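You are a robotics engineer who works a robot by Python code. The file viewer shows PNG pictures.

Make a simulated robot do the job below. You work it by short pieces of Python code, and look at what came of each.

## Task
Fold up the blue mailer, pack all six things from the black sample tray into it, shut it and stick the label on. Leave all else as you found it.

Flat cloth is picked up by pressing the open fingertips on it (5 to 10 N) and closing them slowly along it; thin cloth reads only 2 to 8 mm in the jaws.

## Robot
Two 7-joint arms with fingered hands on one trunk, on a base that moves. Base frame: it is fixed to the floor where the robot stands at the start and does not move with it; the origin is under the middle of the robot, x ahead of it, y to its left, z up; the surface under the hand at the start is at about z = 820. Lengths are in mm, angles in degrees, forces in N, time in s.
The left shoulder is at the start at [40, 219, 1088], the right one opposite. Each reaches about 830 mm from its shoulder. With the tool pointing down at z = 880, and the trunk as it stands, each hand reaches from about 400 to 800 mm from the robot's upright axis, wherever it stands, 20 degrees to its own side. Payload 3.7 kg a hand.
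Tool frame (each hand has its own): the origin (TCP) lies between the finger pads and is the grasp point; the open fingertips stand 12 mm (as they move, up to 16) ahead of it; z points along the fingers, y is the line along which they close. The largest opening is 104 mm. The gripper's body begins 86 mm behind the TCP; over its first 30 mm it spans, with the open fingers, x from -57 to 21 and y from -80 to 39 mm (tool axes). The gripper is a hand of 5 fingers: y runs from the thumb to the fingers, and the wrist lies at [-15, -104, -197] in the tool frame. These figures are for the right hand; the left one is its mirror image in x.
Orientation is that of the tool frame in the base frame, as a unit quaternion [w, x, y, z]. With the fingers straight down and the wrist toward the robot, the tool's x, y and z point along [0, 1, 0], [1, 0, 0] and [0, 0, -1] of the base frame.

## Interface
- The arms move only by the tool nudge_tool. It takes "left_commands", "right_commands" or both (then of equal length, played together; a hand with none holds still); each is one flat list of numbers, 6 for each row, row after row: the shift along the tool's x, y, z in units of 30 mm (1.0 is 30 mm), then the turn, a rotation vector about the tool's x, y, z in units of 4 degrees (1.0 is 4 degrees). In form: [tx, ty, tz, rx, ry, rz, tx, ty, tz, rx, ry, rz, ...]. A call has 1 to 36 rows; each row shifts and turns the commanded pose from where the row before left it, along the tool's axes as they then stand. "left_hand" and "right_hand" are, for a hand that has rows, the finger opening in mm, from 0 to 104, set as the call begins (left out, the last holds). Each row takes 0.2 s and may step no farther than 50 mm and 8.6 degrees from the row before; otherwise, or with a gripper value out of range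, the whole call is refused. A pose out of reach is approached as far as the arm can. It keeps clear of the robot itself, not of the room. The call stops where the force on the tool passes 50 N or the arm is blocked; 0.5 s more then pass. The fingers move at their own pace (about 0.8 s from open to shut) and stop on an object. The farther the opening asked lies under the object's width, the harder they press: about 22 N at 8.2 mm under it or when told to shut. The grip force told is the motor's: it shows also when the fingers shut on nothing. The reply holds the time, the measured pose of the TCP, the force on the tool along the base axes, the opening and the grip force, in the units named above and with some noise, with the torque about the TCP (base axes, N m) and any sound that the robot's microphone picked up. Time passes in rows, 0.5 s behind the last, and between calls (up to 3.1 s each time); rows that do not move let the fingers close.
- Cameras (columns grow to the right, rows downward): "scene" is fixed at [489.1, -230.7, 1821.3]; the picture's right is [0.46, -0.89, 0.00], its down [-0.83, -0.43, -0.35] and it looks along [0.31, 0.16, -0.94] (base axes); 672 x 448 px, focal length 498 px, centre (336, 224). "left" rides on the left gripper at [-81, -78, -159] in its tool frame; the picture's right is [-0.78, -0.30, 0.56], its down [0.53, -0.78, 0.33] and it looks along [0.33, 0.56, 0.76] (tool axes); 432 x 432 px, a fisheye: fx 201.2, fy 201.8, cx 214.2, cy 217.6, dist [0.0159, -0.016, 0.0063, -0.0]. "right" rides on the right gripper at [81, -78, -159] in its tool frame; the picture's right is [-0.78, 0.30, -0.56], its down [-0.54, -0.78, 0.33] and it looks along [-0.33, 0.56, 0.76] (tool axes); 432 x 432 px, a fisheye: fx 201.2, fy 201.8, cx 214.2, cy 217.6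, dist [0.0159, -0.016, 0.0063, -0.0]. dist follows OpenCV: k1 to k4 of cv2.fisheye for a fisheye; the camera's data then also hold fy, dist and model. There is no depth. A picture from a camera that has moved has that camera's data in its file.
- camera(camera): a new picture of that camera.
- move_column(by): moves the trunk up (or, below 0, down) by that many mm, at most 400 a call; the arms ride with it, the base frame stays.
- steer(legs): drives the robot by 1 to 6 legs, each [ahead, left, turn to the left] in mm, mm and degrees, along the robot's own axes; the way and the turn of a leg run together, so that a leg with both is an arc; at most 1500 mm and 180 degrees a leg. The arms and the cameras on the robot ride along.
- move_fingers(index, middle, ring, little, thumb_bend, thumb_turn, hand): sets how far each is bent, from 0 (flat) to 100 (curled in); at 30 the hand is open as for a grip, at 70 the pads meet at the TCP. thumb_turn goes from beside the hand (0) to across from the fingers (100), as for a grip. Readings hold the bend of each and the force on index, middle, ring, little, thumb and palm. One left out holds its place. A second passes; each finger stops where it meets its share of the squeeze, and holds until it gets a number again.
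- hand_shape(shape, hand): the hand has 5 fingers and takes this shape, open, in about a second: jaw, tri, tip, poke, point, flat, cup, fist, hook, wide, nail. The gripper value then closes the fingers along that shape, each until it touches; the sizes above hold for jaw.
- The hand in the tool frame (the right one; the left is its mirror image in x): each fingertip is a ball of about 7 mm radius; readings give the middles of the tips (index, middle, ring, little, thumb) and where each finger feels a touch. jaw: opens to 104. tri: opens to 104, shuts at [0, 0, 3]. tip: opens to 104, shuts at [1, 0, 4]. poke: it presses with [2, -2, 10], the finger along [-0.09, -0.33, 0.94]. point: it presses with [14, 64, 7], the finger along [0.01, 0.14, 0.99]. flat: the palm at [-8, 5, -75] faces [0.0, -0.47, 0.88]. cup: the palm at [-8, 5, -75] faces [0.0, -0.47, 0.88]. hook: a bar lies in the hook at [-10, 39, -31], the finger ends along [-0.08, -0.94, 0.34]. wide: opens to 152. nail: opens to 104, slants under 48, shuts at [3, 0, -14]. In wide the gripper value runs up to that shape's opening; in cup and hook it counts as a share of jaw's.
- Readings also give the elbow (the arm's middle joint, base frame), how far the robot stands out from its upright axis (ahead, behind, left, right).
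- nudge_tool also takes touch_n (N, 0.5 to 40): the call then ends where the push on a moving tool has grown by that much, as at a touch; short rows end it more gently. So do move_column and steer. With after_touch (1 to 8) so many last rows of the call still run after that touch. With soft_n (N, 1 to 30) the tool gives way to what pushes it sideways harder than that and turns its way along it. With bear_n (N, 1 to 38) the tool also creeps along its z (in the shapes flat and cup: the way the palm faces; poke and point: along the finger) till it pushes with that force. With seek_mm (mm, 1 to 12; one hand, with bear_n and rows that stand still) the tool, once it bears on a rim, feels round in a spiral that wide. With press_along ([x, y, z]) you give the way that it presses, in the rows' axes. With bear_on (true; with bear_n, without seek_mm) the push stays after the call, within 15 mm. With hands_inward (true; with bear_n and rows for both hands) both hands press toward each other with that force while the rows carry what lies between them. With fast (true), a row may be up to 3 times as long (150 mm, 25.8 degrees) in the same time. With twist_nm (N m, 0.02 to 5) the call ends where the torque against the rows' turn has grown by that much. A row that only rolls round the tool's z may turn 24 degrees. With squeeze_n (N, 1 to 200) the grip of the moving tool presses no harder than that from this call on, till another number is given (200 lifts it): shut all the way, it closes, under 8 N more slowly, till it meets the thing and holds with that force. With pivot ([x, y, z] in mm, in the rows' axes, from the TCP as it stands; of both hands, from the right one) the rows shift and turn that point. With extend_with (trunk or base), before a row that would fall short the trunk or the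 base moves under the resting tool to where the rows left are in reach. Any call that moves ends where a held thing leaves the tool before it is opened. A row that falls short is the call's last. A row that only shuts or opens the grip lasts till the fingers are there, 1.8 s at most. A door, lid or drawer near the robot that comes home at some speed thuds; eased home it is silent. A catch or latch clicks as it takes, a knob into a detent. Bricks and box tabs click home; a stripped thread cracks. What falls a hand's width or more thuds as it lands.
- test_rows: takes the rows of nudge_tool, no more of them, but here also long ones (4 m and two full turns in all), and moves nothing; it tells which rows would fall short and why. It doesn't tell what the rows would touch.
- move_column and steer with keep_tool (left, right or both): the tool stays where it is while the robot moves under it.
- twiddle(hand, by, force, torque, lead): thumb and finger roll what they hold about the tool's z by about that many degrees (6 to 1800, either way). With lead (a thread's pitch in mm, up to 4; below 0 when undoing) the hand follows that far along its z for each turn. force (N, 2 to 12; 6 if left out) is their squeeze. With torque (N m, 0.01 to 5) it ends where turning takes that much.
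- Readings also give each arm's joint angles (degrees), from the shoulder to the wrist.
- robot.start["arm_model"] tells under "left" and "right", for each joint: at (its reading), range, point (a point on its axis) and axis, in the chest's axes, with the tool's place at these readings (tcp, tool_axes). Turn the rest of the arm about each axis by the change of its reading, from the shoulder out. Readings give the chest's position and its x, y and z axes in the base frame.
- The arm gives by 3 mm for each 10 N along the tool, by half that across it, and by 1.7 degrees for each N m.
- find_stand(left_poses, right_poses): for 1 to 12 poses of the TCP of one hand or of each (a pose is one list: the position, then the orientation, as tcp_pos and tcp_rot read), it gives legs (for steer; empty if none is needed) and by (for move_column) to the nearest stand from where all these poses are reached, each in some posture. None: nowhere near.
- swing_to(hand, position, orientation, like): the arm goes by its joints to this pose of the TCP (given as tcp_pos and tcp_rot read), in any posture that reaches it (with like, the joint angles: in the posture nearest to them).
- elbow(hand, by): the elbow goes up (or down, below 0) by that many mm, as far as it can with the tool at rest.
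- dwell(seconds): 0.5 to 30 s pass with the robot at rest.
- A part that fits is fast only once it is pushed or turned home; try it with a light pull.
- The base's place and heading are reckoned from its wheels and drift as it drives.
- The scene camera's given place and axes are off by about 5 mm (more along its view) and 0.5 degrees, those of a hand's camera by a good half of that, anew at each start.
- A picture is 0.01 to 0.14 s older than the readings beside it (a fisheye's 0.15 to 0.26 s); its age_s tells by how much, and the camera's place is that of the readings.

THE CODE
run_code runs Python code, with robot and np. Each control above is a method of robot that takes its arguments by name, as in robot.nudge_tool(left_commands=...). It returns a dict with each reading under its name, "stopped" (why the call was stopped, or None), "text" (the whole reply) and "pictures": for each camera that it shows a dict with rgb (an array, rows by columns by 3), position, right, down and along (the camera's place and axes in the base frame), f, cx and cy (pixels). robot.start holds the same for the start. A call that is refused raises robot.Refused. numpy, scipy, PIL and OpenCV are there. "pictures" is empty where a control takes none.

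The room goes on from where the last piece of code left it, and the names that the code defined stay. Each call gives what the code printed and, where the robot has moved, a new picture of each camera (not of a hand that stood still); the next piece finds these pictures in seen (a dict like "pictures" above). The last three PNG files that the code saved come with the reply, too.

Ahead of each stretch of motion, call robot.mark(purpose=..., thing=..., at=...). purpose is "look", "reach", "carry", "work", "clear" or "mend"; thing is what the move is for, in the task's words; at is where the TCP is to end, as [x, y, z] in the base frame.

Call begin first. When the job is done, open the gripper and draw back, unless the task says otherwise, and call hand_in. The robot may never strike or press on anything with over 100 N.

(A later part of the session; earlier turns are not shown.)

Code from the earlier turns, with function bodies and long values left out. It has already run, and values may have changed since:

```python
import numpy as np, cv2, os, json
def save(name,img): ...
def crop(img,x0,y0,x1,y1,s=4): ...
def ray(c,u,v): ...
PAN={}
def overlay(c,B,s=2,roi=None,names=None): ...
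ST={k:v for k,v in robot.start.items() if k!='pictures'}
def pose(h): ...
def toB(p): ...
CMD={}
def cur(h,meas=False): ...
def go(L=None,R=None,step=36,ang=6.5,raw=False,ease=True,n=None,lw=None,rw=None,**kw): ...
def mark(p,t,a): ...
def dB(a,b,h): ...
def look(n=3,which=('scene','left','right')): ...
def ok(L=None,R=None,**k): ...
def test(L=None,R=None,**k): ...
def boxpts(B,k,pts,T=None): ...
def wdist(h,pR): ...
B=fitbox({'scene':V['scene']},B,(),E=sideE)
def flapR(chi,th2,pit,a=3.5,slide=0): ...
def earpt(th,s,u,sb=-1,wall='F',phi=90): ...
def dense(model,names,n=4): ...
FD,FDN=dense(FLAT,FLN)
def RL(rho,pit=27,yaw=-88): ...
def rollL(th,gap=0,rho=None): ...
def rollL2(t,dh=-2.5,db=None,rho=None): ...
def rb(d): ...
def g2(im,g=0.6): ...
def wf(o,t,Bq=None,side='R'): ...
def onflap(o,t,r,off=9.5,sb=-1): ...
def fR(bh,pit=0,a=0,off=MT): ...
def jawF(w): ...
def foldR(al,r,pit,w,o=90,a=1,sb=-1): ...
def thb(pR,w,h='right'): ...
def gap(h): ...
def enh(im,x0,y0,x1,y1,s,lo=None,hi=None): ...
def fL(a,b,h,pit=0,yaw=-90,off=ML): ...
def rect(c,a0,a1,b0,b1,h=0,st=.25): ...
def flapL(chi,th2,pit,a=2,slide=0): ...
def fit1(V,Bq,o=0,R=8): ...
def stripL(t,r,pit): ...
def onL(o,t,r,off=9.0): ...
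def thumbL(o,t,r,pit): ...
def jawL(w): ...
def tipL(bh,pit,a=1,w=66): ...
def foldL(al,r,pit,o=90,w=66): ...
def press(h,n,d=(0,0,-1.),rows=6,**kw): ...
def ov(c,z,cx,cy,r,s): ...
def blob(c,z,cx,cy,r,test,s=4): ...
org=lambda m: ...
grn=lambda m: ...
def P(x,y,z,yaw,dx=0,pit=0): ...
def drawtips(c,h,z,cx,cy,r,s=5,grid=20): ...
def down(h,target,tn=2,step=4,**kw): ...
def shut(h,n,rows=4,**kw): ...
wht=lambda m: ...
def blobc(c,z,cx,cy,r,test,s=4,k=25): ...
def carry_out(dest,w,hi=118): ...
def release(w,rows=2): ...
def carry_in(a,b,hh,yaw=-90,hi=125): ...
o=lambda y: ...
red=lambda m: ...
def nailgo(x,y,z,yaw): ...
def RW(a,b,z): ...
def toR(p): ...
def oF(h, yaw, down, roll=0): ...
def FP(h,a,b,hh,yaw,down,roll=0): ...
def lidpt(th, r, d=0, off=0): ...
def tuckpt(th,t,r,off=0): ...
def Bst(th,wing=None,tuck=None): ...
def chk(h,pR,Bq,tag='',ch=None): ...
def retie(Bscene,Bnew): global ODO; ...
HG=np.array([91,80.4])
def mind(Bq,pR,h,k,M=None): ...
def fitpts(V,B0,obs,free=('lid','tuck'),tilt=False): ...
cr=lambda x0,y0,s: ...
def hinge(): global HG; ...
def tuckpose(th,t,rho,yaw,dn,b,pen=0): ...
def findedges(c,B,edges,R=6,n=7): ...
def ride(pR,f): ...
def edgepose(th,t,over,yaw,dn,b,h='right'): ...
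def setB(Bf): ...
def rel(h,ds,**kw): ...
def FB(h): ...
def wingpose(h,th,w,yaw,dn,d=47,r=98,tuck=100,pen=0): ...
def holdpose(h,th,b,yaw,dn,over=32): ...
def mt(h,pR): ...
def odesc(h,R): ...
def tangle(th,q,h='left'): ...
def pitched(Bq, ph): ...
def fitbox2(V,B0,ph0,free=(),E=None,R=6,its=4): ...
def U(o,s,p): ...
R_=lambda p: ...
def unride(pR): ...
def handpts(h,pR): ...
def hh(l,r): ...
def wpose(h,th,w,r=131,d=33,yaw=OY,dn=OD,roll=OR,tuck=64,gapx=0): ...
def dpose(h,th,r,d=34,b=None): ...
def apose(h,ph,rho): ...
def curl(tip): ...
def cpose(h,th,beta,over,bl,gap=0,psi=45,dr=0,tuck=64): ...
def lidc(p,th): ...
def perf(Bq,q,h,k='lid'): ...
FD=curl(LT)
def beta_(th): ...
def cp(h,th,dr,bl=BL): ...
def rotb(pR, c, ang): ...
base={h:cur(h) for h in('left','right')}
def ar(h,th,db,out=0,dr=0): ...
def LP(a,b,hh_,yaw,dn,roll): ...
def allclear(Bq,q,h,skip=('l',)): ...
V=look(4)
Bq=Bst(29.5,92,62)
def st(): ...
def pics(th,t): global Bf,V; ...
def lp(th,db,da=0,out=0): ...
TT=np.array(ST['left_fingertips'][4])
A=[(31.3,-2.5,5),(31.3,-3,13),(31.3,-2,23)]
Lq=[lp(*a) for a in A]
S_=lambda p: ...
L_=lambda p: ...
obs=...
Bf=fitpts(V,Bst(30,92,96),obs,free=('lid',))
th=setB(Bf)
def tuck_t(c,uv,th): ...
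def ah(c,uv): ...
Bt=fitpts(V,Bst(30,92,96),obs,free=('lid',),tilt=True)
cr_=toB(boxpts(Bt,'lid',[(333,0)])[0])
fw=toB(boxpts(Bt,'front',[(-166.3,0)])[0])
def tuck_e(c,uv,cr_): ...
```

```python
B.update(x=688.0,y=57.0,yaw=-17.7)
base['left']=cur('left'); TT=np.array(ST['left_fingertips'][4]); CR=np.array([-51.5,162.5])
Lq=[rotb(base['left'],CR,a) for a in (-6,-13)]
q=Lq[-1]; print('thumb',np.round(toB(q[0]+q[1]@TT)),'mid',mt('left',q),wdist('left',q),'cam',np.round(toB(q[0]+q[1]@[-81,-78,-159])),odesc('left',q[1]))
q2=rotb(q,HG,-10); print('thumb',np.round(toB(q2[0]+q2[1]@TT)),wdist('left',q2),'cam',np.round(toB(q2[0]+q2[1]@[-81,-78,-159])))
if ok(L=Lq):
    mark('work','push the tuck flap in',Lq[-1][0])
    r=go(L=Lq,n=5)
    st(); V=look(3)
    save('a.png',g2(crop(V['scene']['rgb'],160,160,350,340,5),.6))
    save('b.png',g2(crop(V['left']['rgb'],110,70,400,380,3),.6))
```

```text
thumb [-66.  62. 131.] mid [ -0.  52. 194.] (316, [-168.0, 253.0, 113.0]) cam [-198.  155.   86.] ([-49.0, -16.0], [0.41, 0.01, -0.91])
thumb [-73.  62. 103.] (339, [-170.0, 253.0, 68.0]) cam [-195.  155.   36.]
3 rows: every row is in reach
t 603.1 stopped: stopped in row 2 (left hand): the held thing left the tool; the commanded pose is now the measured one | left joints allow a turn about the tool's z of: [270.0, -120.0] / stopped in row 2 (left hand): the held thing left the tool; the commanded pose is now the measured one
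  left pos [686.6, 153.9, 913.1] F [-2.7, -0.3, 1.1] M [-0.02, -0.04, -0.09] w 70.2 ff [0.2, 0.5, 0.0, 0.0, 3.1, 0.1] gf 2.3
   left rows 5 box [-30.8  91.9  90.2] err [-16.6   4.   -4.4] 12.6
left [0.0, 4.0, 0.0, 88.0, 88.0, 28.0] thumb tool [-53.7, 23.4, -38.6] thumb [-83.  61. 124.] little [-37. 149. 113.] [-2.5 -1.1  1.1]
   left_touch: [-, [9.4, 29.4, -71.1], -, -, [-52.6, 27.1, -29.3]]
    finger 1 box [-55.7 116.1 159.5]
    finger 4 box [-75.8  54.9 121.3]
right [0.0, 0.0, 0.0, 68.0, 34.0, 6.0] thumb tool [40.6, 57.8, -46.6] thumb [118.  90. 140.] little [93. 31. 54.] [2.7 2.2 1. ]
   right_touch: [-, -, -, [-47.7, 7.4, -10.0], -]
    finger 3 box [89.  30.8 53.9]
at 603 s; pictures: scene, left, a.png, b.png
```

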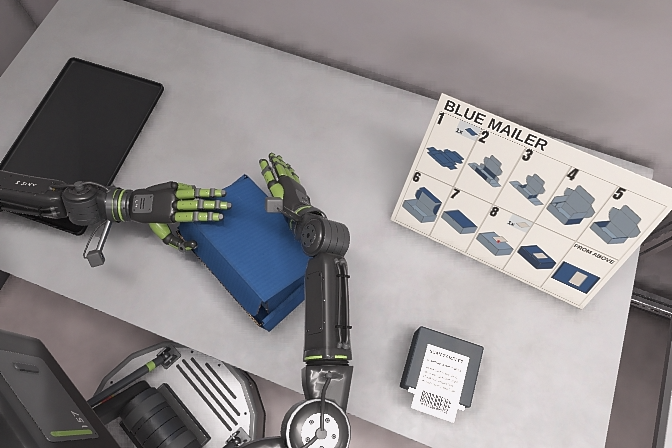

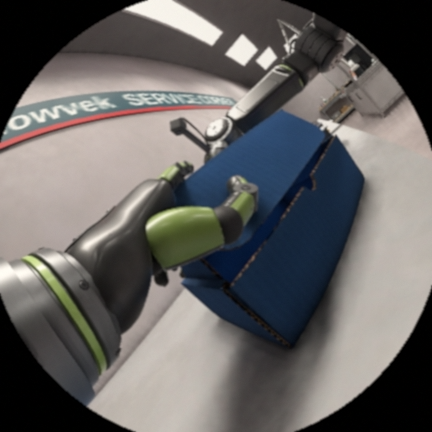

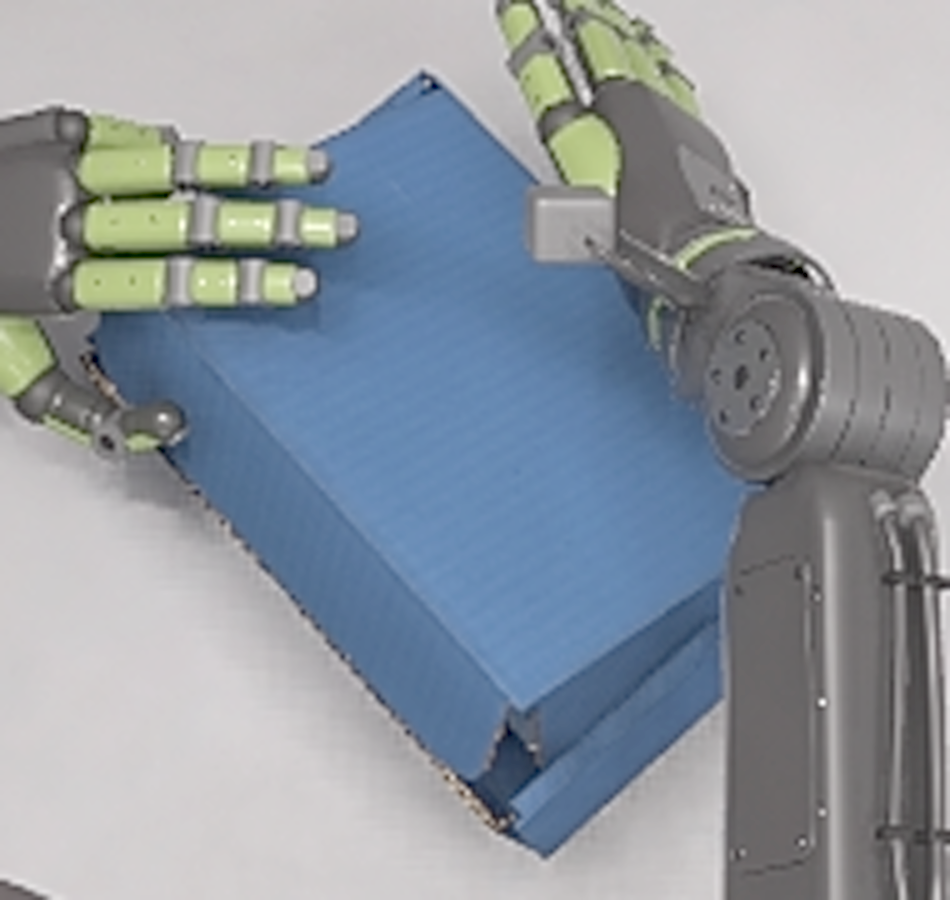

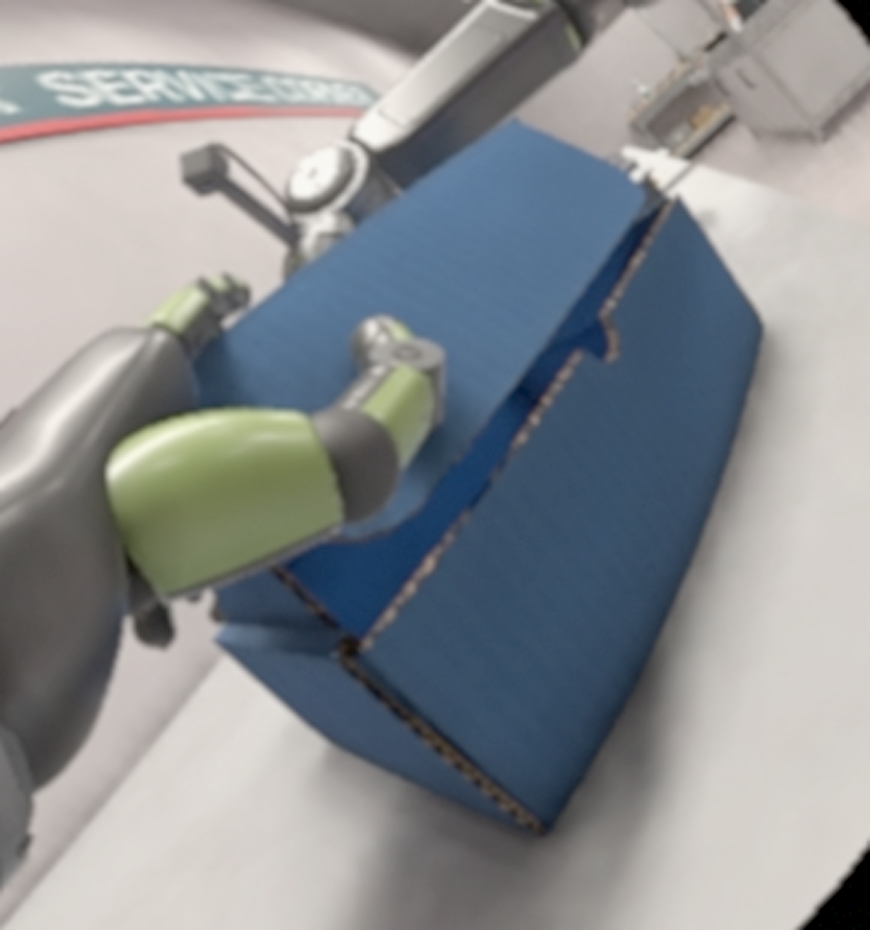

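```python
CMD.pop('left',None); p,R=pose('left')
Lq=[(p+dB(3,-2,-0.5),R),(p+dB(6.5,-4,-1),R)]
mark('work','push the tuck flap in',Lq[-1][0])
r=go(L=Lq,n=3)
st(); V=look(3)
save('a.png',g2(crop(V['scene']['rgb'],160,160,350,340,5),.6))
save('b.png',g2(crop(V['left']['rgb'],110,70,400,380,3),.6))
```

```text
t 604.2 stopped: None | left joints allow a turn about the tool's z of: [270.0, -120.0]
  left pos [690.7, 149.2, 913.6] F [-4.7, 3.6, 3.2] M [-0.14, -0.13, -0.12] w 69.4 ff [0.6, 2.0, 0.0, 0.0, 3.5, 0.8] gf 3.4
   left rows 3 box [-25.5  88.7  90.7] err [-0.9  1.1  1.5] 0.4
left [0.0, 4.0, 0.0, 88.0, 85.0, 29.0] thumb tool [-52.1, 22.8, -36.8] thumb [-76.  58. 123.] little [-31. 146. 113.] [-5.6  2.   3.2]
   left_touch: [[-9.7, 44.6, -59.2], [9.4, 29.5, -72.5], -, -, [-51.6, 27.0, -28.0]]
    finger 0 box [-51.6  86.1 160.7]
    finger 1 box [-51.4 113.8 160.7]
    finger 4 box [-69.2  52.1 121.1]
right [0.0, 0.0, 0.0, 65.0, 34.0, 6.0] thumb tool [40.6, 57.8, -46.6] thumb [119.  90. 139.] little [96. 33. 52.] [ 6.6 -0.8  0.6]
   right_touch: [-, -, -, [-48.1, 9.3, -9.8], -]
    finger 3 box [91.6 31.7 52.1]
at 604 s; pictures: scene, left, a.png, b.png
```

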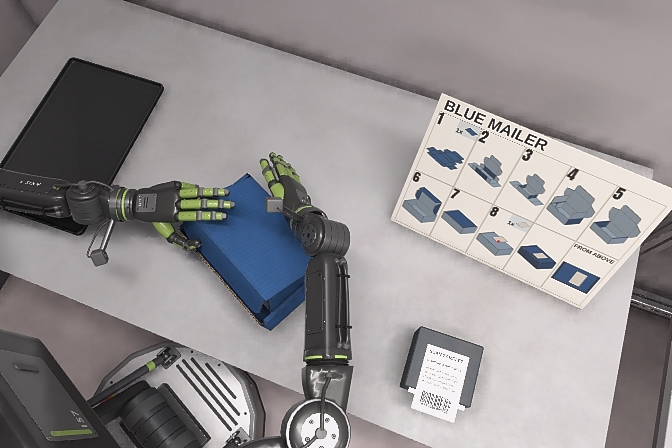

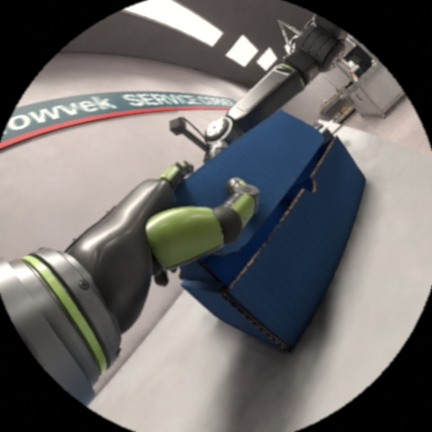

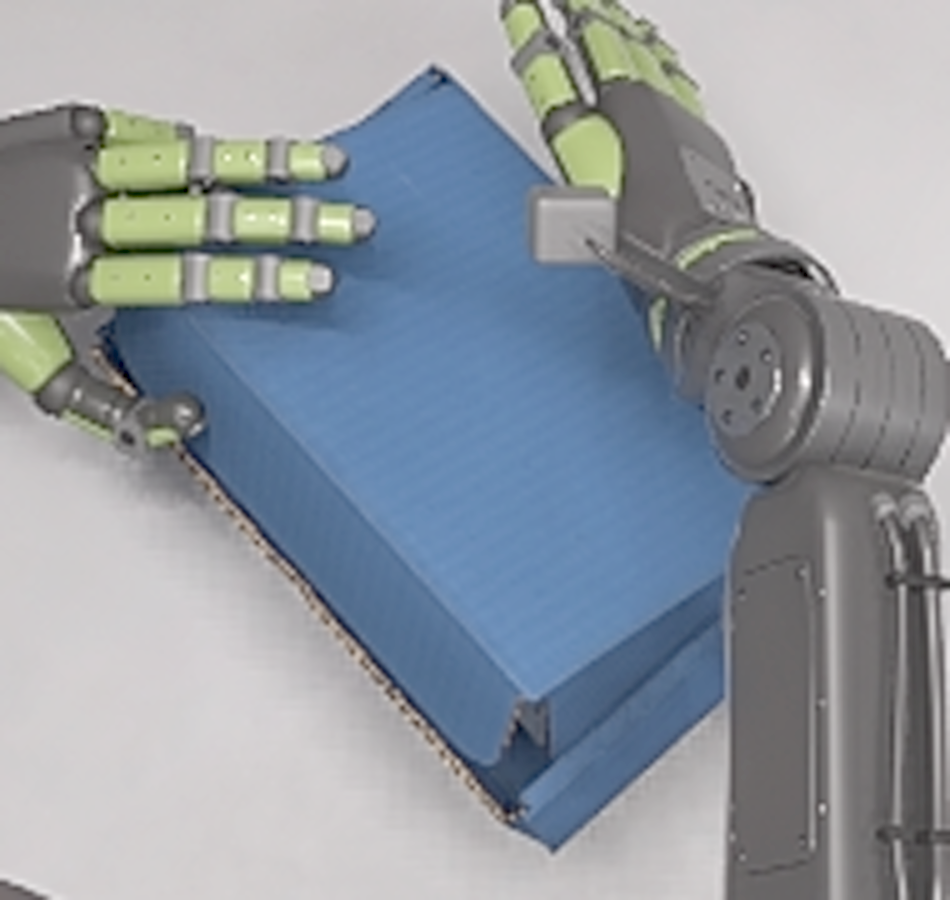

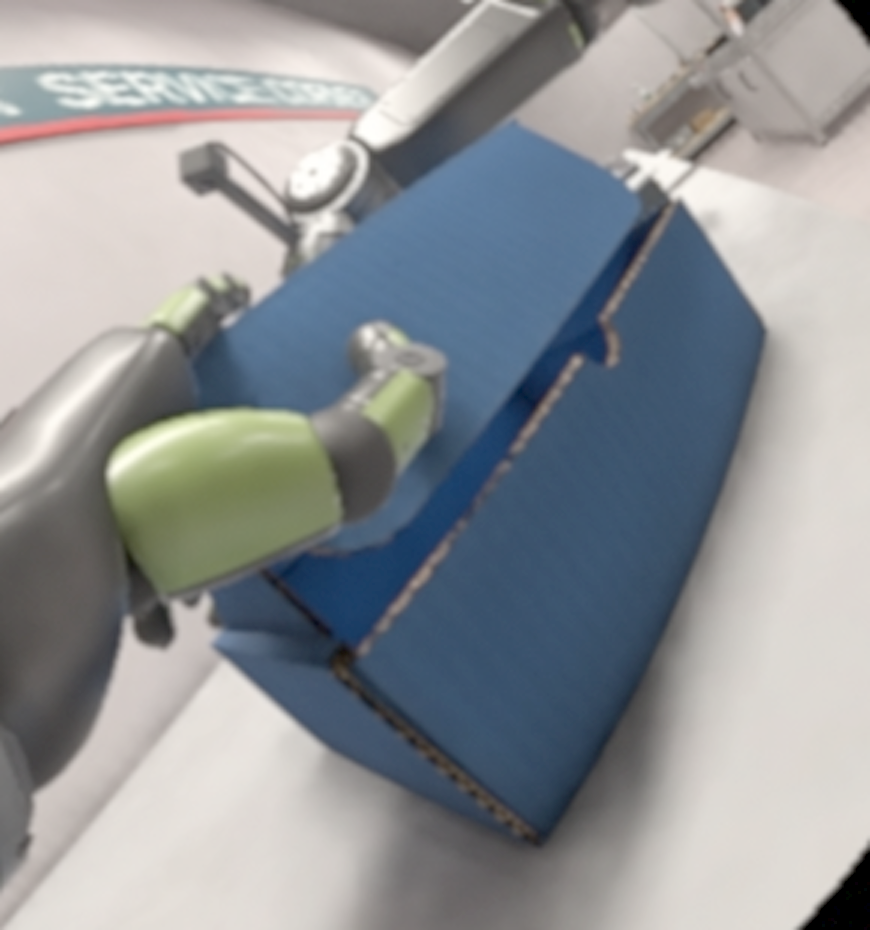

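```python
p,R=cur('left')
Lq=[(p+dB(-1,0,-7),R),(p+dB(-2.5,0,-14),R),(p+dB(-4.5,0,-20),R)]
mark('work','shut the lid with the tuck inside',Lq[-1][0])
r=go(L=Lq,n=5)
st(); V=look(3)
save('a.png',g2(crop(V['scene']['rgb'],160,160,350,340,5),.6))
save('b.png',g2(crop(V['left']['rgb'],110,70,400,380,3),.6))
```

```text
t 606.0 stopped: None | left joints allow a turn about the tool's z of: [270.0, -110.0]
  left pos [686.5, 150.3, 892.8] F [-6.2, 5.9, 2.3] M [-0.28, -0.24, -0.1] w 68.5 ff [0.8, 1.1, 0.0, 0.1, 3.8, 3.6] gf 4.5
   left rows 5 box [-29.8  88.4  69.9] err [-0.8  0.8  0.7] 0.5
left [1.0, 4.0, 0.0, 88.0, 84.0, 33.0] thumb tool [-48.5, 22.7, -32.2] thumb [-75.  58. 100.] little [-36. 145.  93.] [-7.7  3.7  2.3]
   left_touch: [[-10.3, 41.1, -60.9], [8.6, 26.2, -72.7], -, -, [-49.0, 25.2, -24.5]]
    finger 0 box [-58.9  88.1 138.1]
    finger 1 box [-57.9 114.8 137.4]
    finger 4 box [-70.3  52.8  96.9]
right [0.0, 0.0, 0.0, 66.0, 34.0, 6.0] thumb tool [40.6, 57.8, -46.6] thumb [119.  88. 139.] little [97. 28. 52.] [ 5.8 -2.5  0. ]
   right_touch: [-, -, -, [-48.8, 10.1, -9.4], -]
    finger 3 box [93.  29.7 52.3]
at 606 s; pictures: scene, left, a.png, b.png
```

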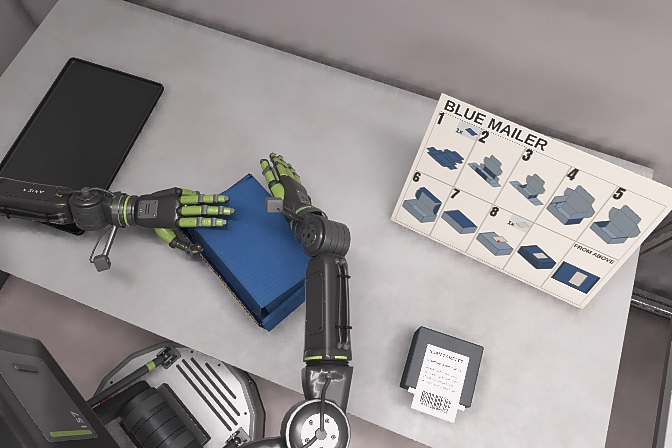

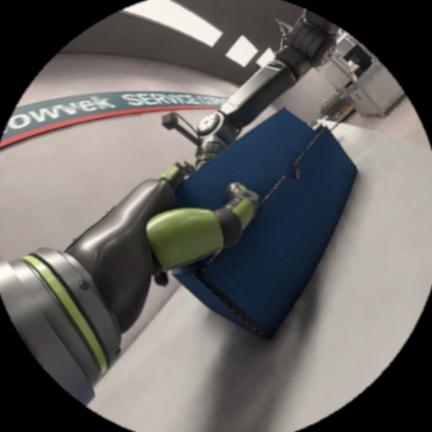

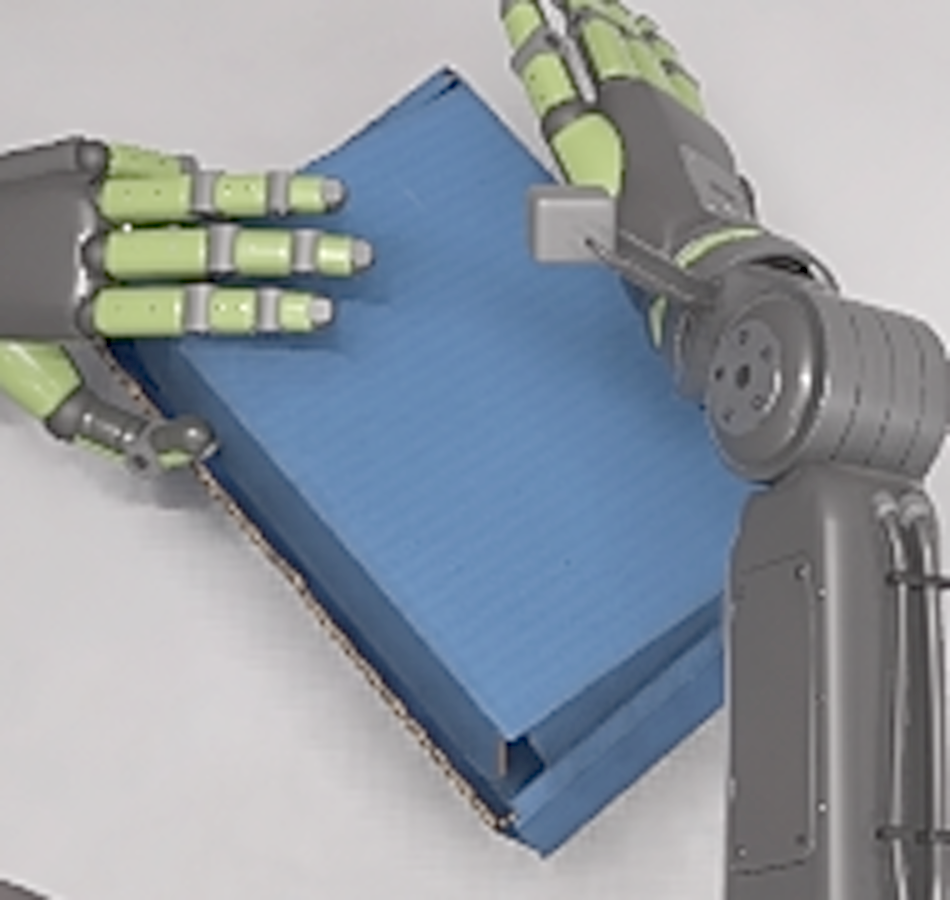

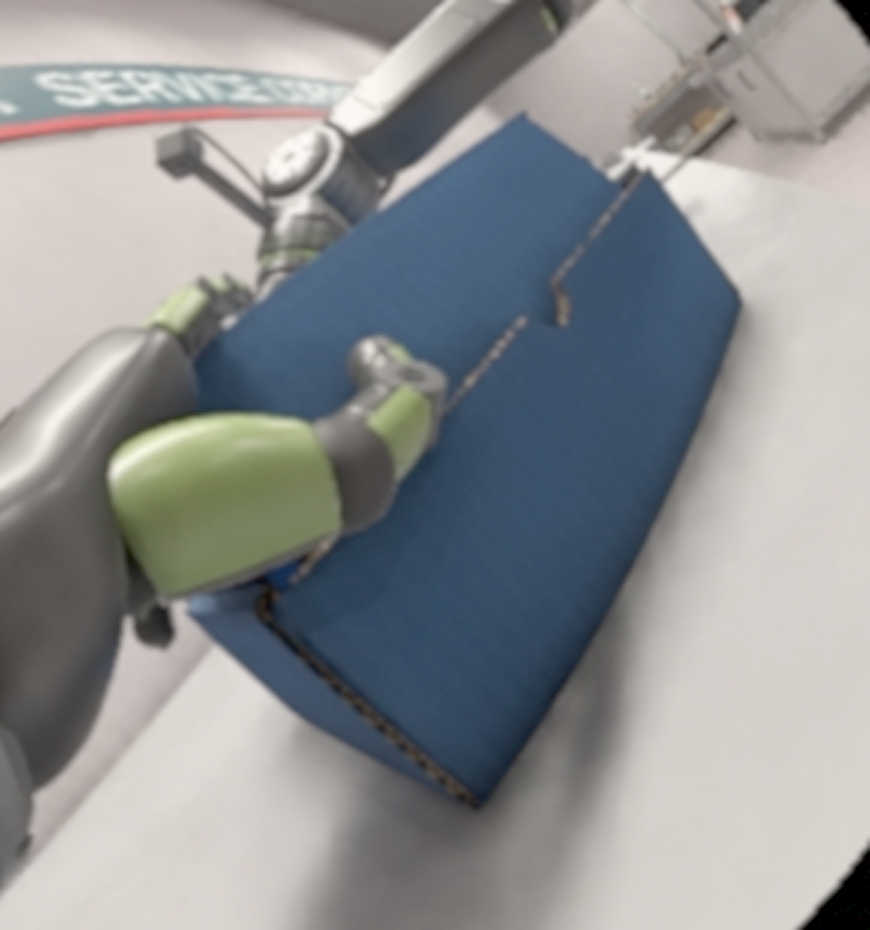

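```python
S_=lambda p:U((160,160),5,p); L_=lambda p:U((110,70),3,p)
obs=[('left','lid',(333,-118.5),L_((525,114))),('left','front',(-166.3,-126.5),L_((648,172))),('left','front',(-166.3,126.5),L_((274,600))),('left','floor',(-85.3,129),L_((480,804))),('left','floor',(-85.3,-129),L_((741,300))),
('scene','lid',(333,-118.5),S_((513,740))),('scene','front',(-166.3,-126.5),S_((503,830))),('scene','floor',(-85.3,-129),S_((543,855))),('scene','back',(167.5,126.5),S_((449,70)))]
Bf=fitpts(V,Bst(21,92,105),obs,free=('lid',)); th=setB(Bf); print(th,lidpt(th,162.5)); st()
TT=np.array(ST['left_fingertips'][4]); LTl=np.array(ST['left_fingertips'][3]); keep=[i for i,nm in enumerate(FDN) if nm in 'imr']
print('now',mt('left',cur('left')),odesc('left',cur('left')[1]),mind(Bst(20,92,100),cur('left'),'left','lid',FD[keep]))
def lidpress(th,a,b,yaw,dn,roll=0,h='left'):
    for z in np.arange(200,60,-.25):
        q=FP(h,a,b,z,yaw,dn,roll)
        if mind(Bst(th,92,95),q,h,'lid',FD[keep])[0]<0: return q
Lq=[lidpress(20,-12,52,-47,-3,-3),lidpress(19,-26,53,-47,3),lidpress(13,-33,53,-47,7),lidpress(6,-37,53,-47,11),lidpress(1,-38,53,-47,14)]
for t_,q in zip((20,19,13,6,1),Lq): print(t_,mt('left',q),perf(Bst(t_,92,95),q,'left'),'thumb',np.round(toB(q[0]+q[1]@TT)),'little',np.round(toB(q[0]+q[1]@LTl)),'cam',np.round(toB(q[0]+q[1]@[-81,-78,-159])),wdist('left',q))
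test(L=Lq,step=8,ang=3)
```

```text
[687.1  55.1 -19.7  73.8] [ 0.3  0.2 -0.9 -3.2 -0.8 -1.1  0.8  0.6  0.3 -1.5  0.6 -1.  -1.  -0.7  0.2 -0.2  0.7 -0.5]
19.205989394241357 [-65.45 133.58]
left [1.0, 4.0, 0.0, 88.0, 84.0, 33.0] thumb tool [-48.5, 22.7, -32.2] thumb [-77.  58. 100.] little [-41. 146.  93.] [-7.8  3.5  2.3]
   left_touch: [[-10.3, 41.1, -60.9], [8.6, 26.2, -72.7], -, -, [-49.0, 25.2, -24.5]]
    finger 0 box [-61.7  88.1 138.1]
    finger 1 box [-61.6 114.9 137.4]
    finger 4 box [-71.9  52.5  96.9]
right [0.0, 0.0, 0.0, 66.0, 34.0, 6.0] thumb tool [40.6, 57.8, -46.6] thumb [116.  94. 139.] little [96. 34. 52.] [ 5.9 -2.3  0. ]
   right_touch: [-, -, -, [-48.8, 10.1, -9.4], -]
    finger 3 box [92.1 35.  52.3]
now [  4.  49. 163.] ([-45.0, -8.0], [0.2, 0.02, -0.98]) (np.float64(-3.7344322918088357), 'm', array([-62., 117., 142.]))
20 [-12.  52. 156.] i3@80 m-0@113 r5@127 l12@136 t12@56 thumb [-99.  63. 103.] little [-61. 150.  89.] cam [-233.  157.  121.] (294, [-195.0, 255.0, 134.0])
19 [-26.  53. 143.] i-0@63 m2@99 r0@120 l17@141 t26@58 thumb [-118.   65.  101.] little [-81. 153.  87.] cam [-250.  159.  137.] (274, [-210.0, 256.0, 150.0])
13 [-33.  53. 125.] i-0@60 m4@90 r3@119 l17@142 t29@58 thumb [-127.   68.   87.] little [-91. 156.  76.] cam [-257.  159.  134.] (268, [-216.0, 256.0, 151.0])
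6 [-37.  53. 105.] i-0@45 m3@53 r4@74 l17@143 t30@59 thumb [-133.   69.   73.] little [-97. 158.  65.] cam [-260.  158.  131.] (266, [-218.0, 254.0, 150.0])
1 [-38.  53.  92.] i-0@45 m1@53 r1@74 l17@143 t31@59 thumb [-135.   70.   63.] little [-99. 160.  57.] cam [-260.  157.  129.] (266, [-217.0, 252.0, 151.0])
13 rows: every row is in reach
at 606 s; pictures: scene
```

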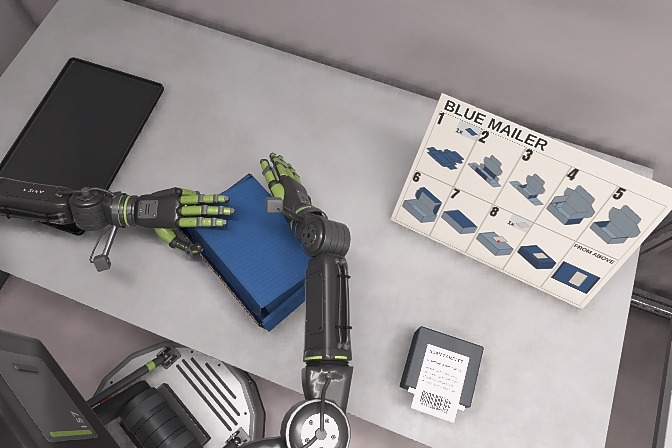

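```python
mark('work','shut the lid',Lq[-1][0])
r=go(L=Lq,step=7,ang=2.6)
st(); V=look(3)
save('a.png',g2(crop(V['scene']['rgb'],160,160,350,340,5),.6))
save('b.png',g2(crop(V['left']['rgb'],110,70,400,380,3),.6))
```

```text
t 607.7 stopped: stopped in row 6 (left hand): the held thing left the tool; the commanded pose is now the measured one | left joints allow a turn about the tool's z of: [270.0, -60.0] / stopped in row 6 (left hand): the held thing left the tool; the commanded pose is now the measured one
  left pos [668.2, 161.5, 887.9] F [0.0, -0.7, -0.7] M [0.02, -0.01, 0.0] w 63.9 ff [0.1, 0.5, 0.0, 0.1, 0.0, 0.0] gf 0.2
   left rows 15 box [-53.6  93.9  65. ] err [ 42.  -29.3  40.7] 17.4
left [2.0, 5.0, 0.0, 88.0, 88.0, 37.0] thumb tool [-41.5, 22.0, -29.9] thumb [-89.  68.  99.] little [-57. 151.  88.] [ 0.2 -0.7 -0.7]
   left_touch: [-, [10.0, 33.2, -67.6], -, -, -]
    finger 1 box [-65.9 115.2 136.9]
right [0.0, 0.0, 0.0, 66.0, 34.0, 6.0] thumb tool [40.6, 57.8, -46.6] thumb [114.  96. 139.] little [93. 38. 53.] [-0.3  0.2  0. ]
at 608 s; pictures: scene, right, left, a.png, b.png
```

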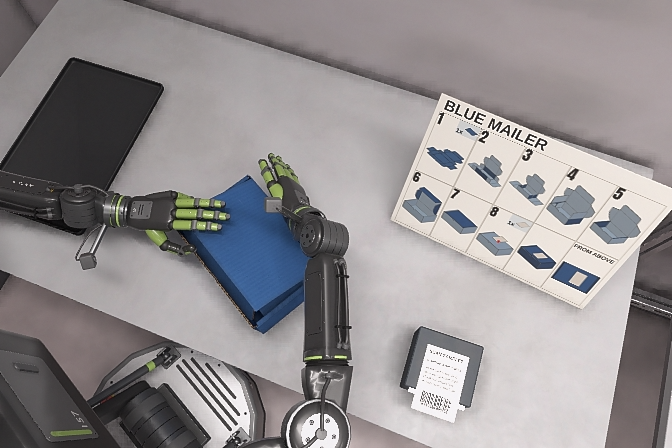

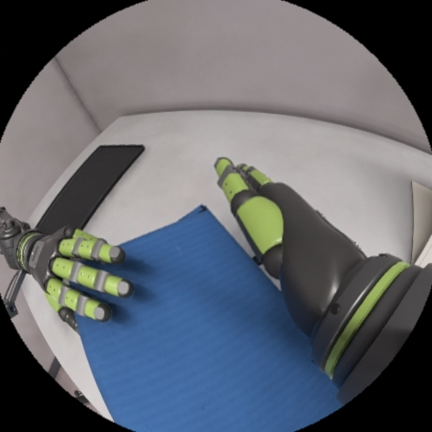

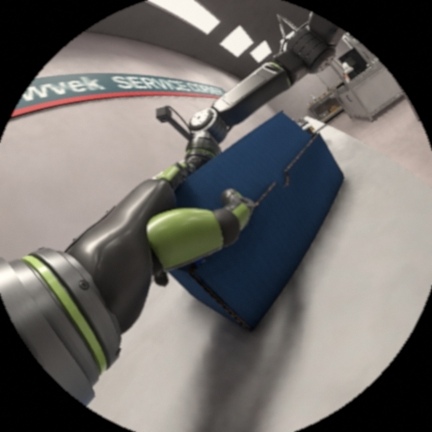

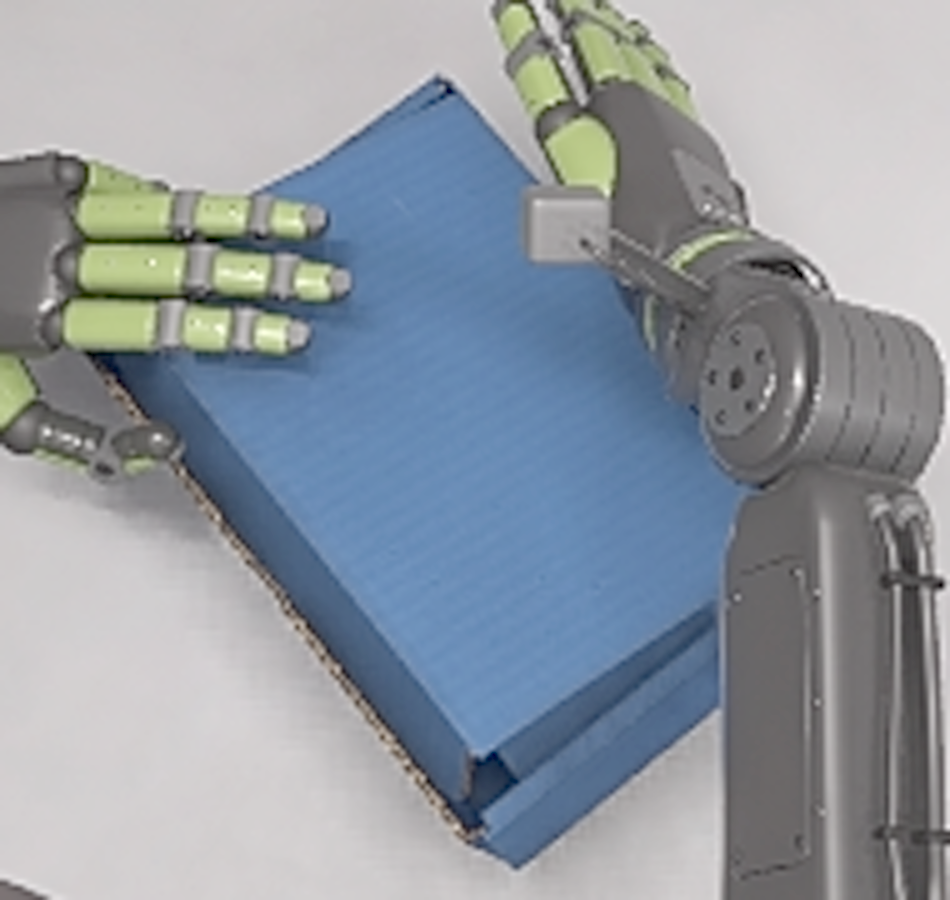

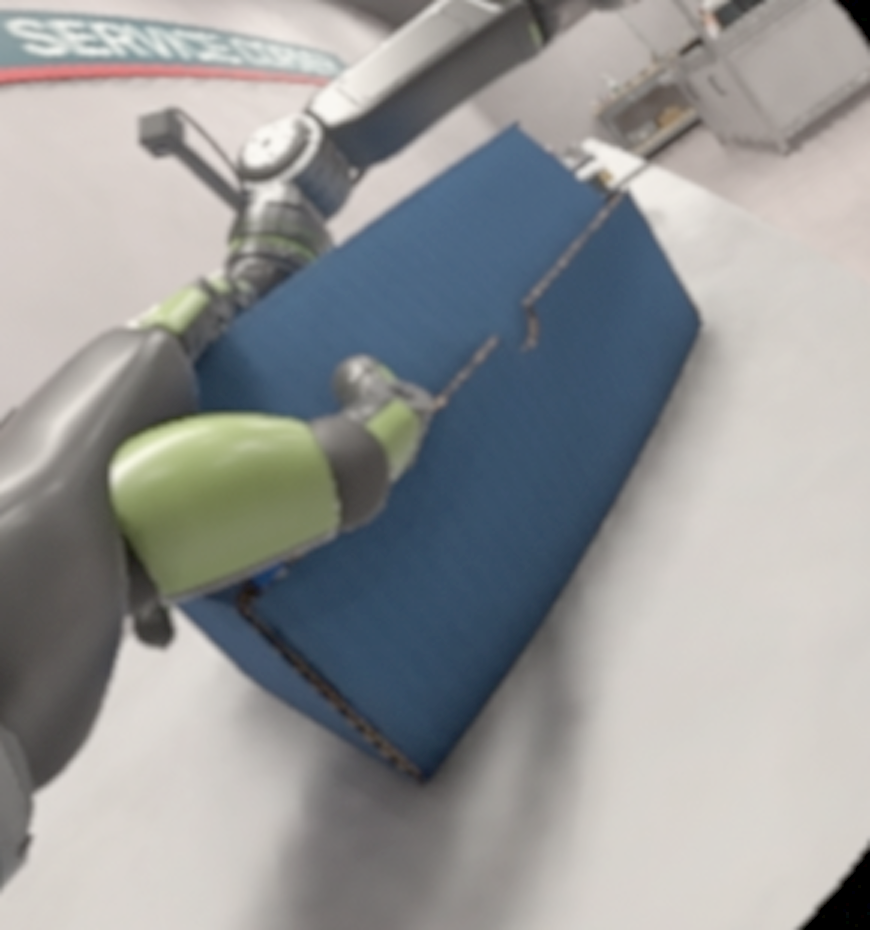

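```python
obs=[('left','lid',(333,-118.5),L_((517,124))),('left','front',(-166.3,-126.5),L_((625,189))),('left','front',(-166.3,126.5),L_((254,596))),('left','floor',(-85.3,129),L_((427,779))),('left','floor',(-85.3,-129),L_((702,322))),
('scene','lid',(333,-118.5),S_((479,755))),('scene','front',(-166.3,-126.5),S_((472,842))),('scene','floor',(-85.3,-129),S_((517,867))),('scene','back',(167.5,126.5),S_((440,77)))]
Bf=fitpts(V,Bst(20,92,95),obs,free=('lid',)); th=setB(Bf); print(th,mt('left',pose('left')),odesc('left',pose('left')[1]))
TT=np.array(ST['left_fingertips'][4])
Lq=[lidpress(18,-26,55,-44,3),lidpress(13,-33,55,-44,7),lidpress(6,-37,55,-44,11),lidpress(1,-38,55,-44,14)]
for t_,q in zip((18,13,6,1),Lq): print(t_,mt('left',q),'thumb',np.round(toB(q[0]+q[1]@TT)),'little',np.round(toB(q[0]+q[1]@LTl)))
CMD.pop('left',None)
mark('work','shut the lid',Lq[-1][0])
r=go(L=Lq,step=7.5,ang=2.6)
st(); V=look(3)
save('a.png',g2(crop(V['scene']['rgb'],160,160,350,350,5),.6))
save('b.png',g2(crop(V['left']['rgb'],110,70,400,380,3),.6))
```

```text
[681.4  57.9 -21.6  74.3] [ 0.   0.6  0.2 -1.7  0.6  0.4  0.4  0.5  0.4 -1.4  1.5 -1.  -0.8 -0.7 -0.1 -0.3  2.4 -0.5]
18.69607566892232 [ -4.  53. 154.] ([-45.0, -3.0], [0.08, 0.0, -1.0])
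18 [-26.  55. 140.] thumb [-113.   67.   96.] little [-86. 152.  84.]
13 [-33.  55. 125.] thumb [-122.   69.   85.] little [-96. 155.  76.]
6 [-37.  55. 105.] thumb [-128.   71.   71.] little [-102.  157.   65.]
1 [-38.  55.  92.] thumb [-131.   72.   61.] little [-105.  158.   57.]
t 610.6 stopped: None | left joints allow a turn about the tool's z of: [0.0, -20.0]
  left pos [620.8, 194.9, 848.3] F [0.3, 0.2, 2.2] M [-0.24, -0.12, -0.03] w 64.3 ff [0.0, 2.9, 0.0, 0.0, 0.1, 0.0] gf 1.3
   left rows 12 box [-106.9  105.    25.4] err [-1.3 -0.4  1.1] 0.4
left [2.0, 2.0, 0.0, 88.0, 86.0, 32.0] thumb tool [-41.5, 22.0, -29.9] thumb [-132.   71.   62.] little [-106.  157.   58.] [0.2 0.3 2.2]
   left_touch: [-, [10.7, 99.8, -11.1], -, -, -]
    finger 1 box [-39.7  55.3  82. ]
right [0.0, 0.0, 0.0, 67.0, 34.0, 6.0] thumb tool [40.6, 57.8, -46.6] thumb [116. 100. 139.] little [96. 40. 54.] [-0.1  0.3 -0.3]
at 611 s; pictures: scene, left, a.png, b.png
```

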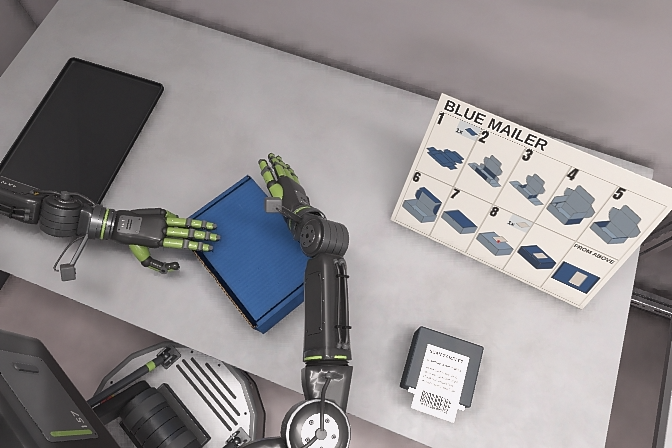

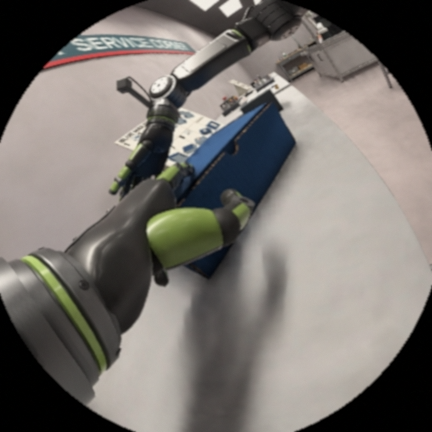

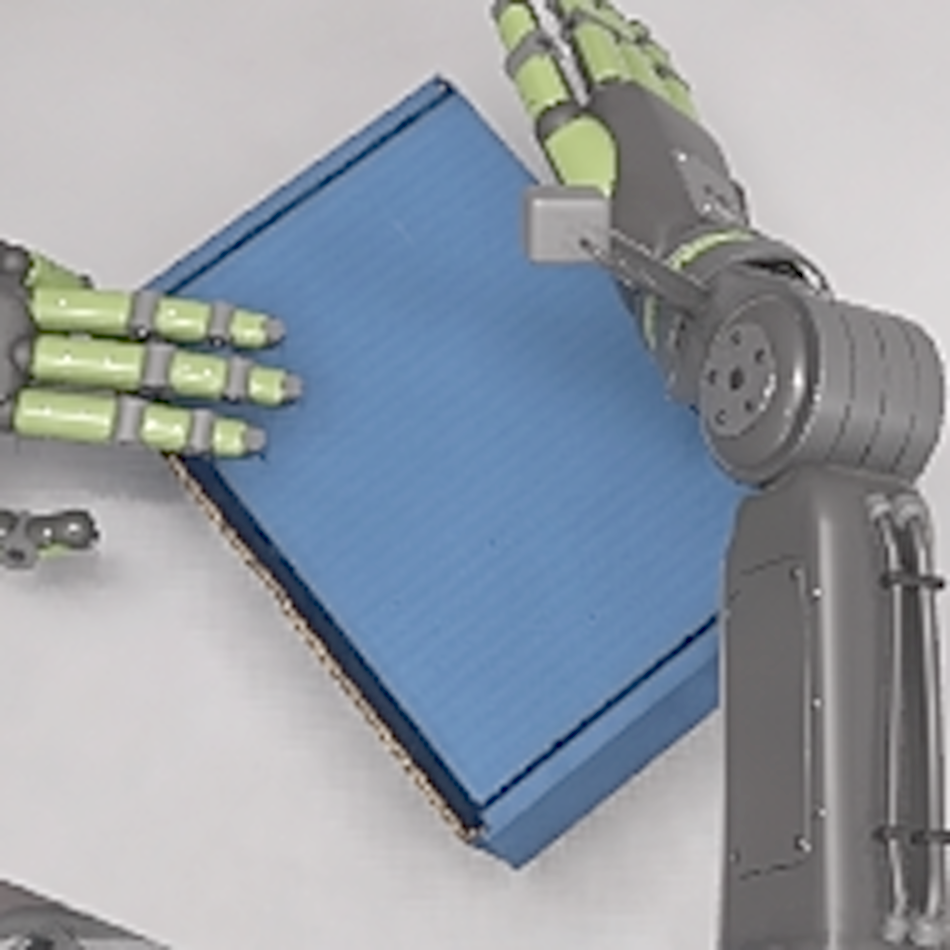

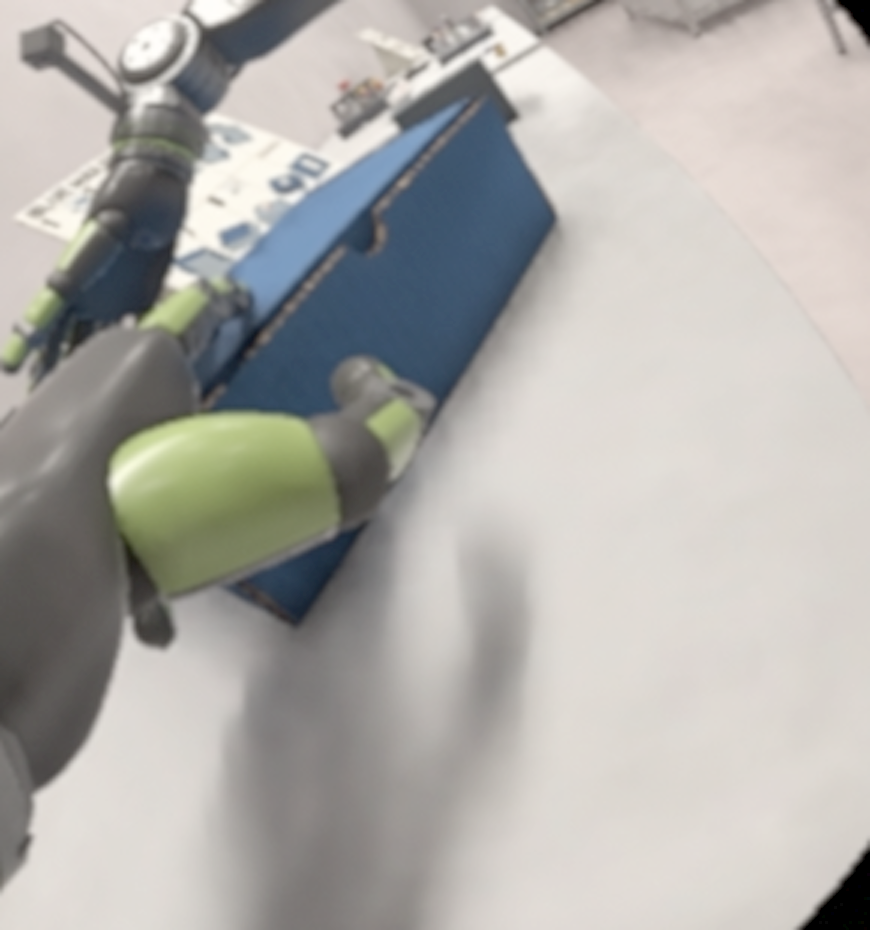

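```python
mark('work','press the lid home',pose('left')[0]+dB(0,0,-5))
r=press('left',8,rows=5)
st(); V=look(4)
save('a.png',g2(crop(V['scene']['rgb'],160,160,350,350,5),.6))
save('b.png',g2(crop(V['left']['rgb'],110,70,400,380,3),.6))
c=V['scene']
save('c.png',np.hstack([g2(crop(c['rgb'],385,310,505,435,7),.8),g2(crop(c['rgb'],470,190,620,315,7),.9)]))
```

```text
t 612.1 stopped: None | left joints allow a turn about the tool's z of: [0.0, -20.0]
  left pos [621.5, 194.0, 841.9] F [-0.8, 0.7, 4.3] M [-0.29, -0.18, 0.01] w 64.0 ff [0.0, 3.7, 0.1, 0.0, 0.1, 0.1] gf 1.6
   box [-105.9  104.4   19. ]
  tips [[-62.3, 46.9, 84.0], [-130.9, 70.9, 55.7]] tool [-11.3, 93.6, -23.4] [-41.5, 22.0, -29.9]
   left_touch: [-, [10.7, 100.6, -11.6], -, -, -]
    finger 1 box [-38.5  54.7  76.9]
left [2.0, 2.0, 0.0, 88.0, 88.0, 37.0] thumb tool [-41.5, 22.0, -29.9] thumb [-131.   71.   56.] little [-105.  157.   51.] [-1.   0.4  4.3]
   left_touch: [-, [10.7, 100.6, -11.6], -, -, -]
    finger 1 box [-38.5  54.7  76.9]
right [0.0, 0.0, 0.0, 67.0, 34.0, 6.0] thumb tool [40.6, 57.8, -46.6] thumb [116. 100. 139.] little [96. 40. 54.] [0.8 0.2 0. ]
at 612 s; pictures: scene, left, a.png, b.png, c.png
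```

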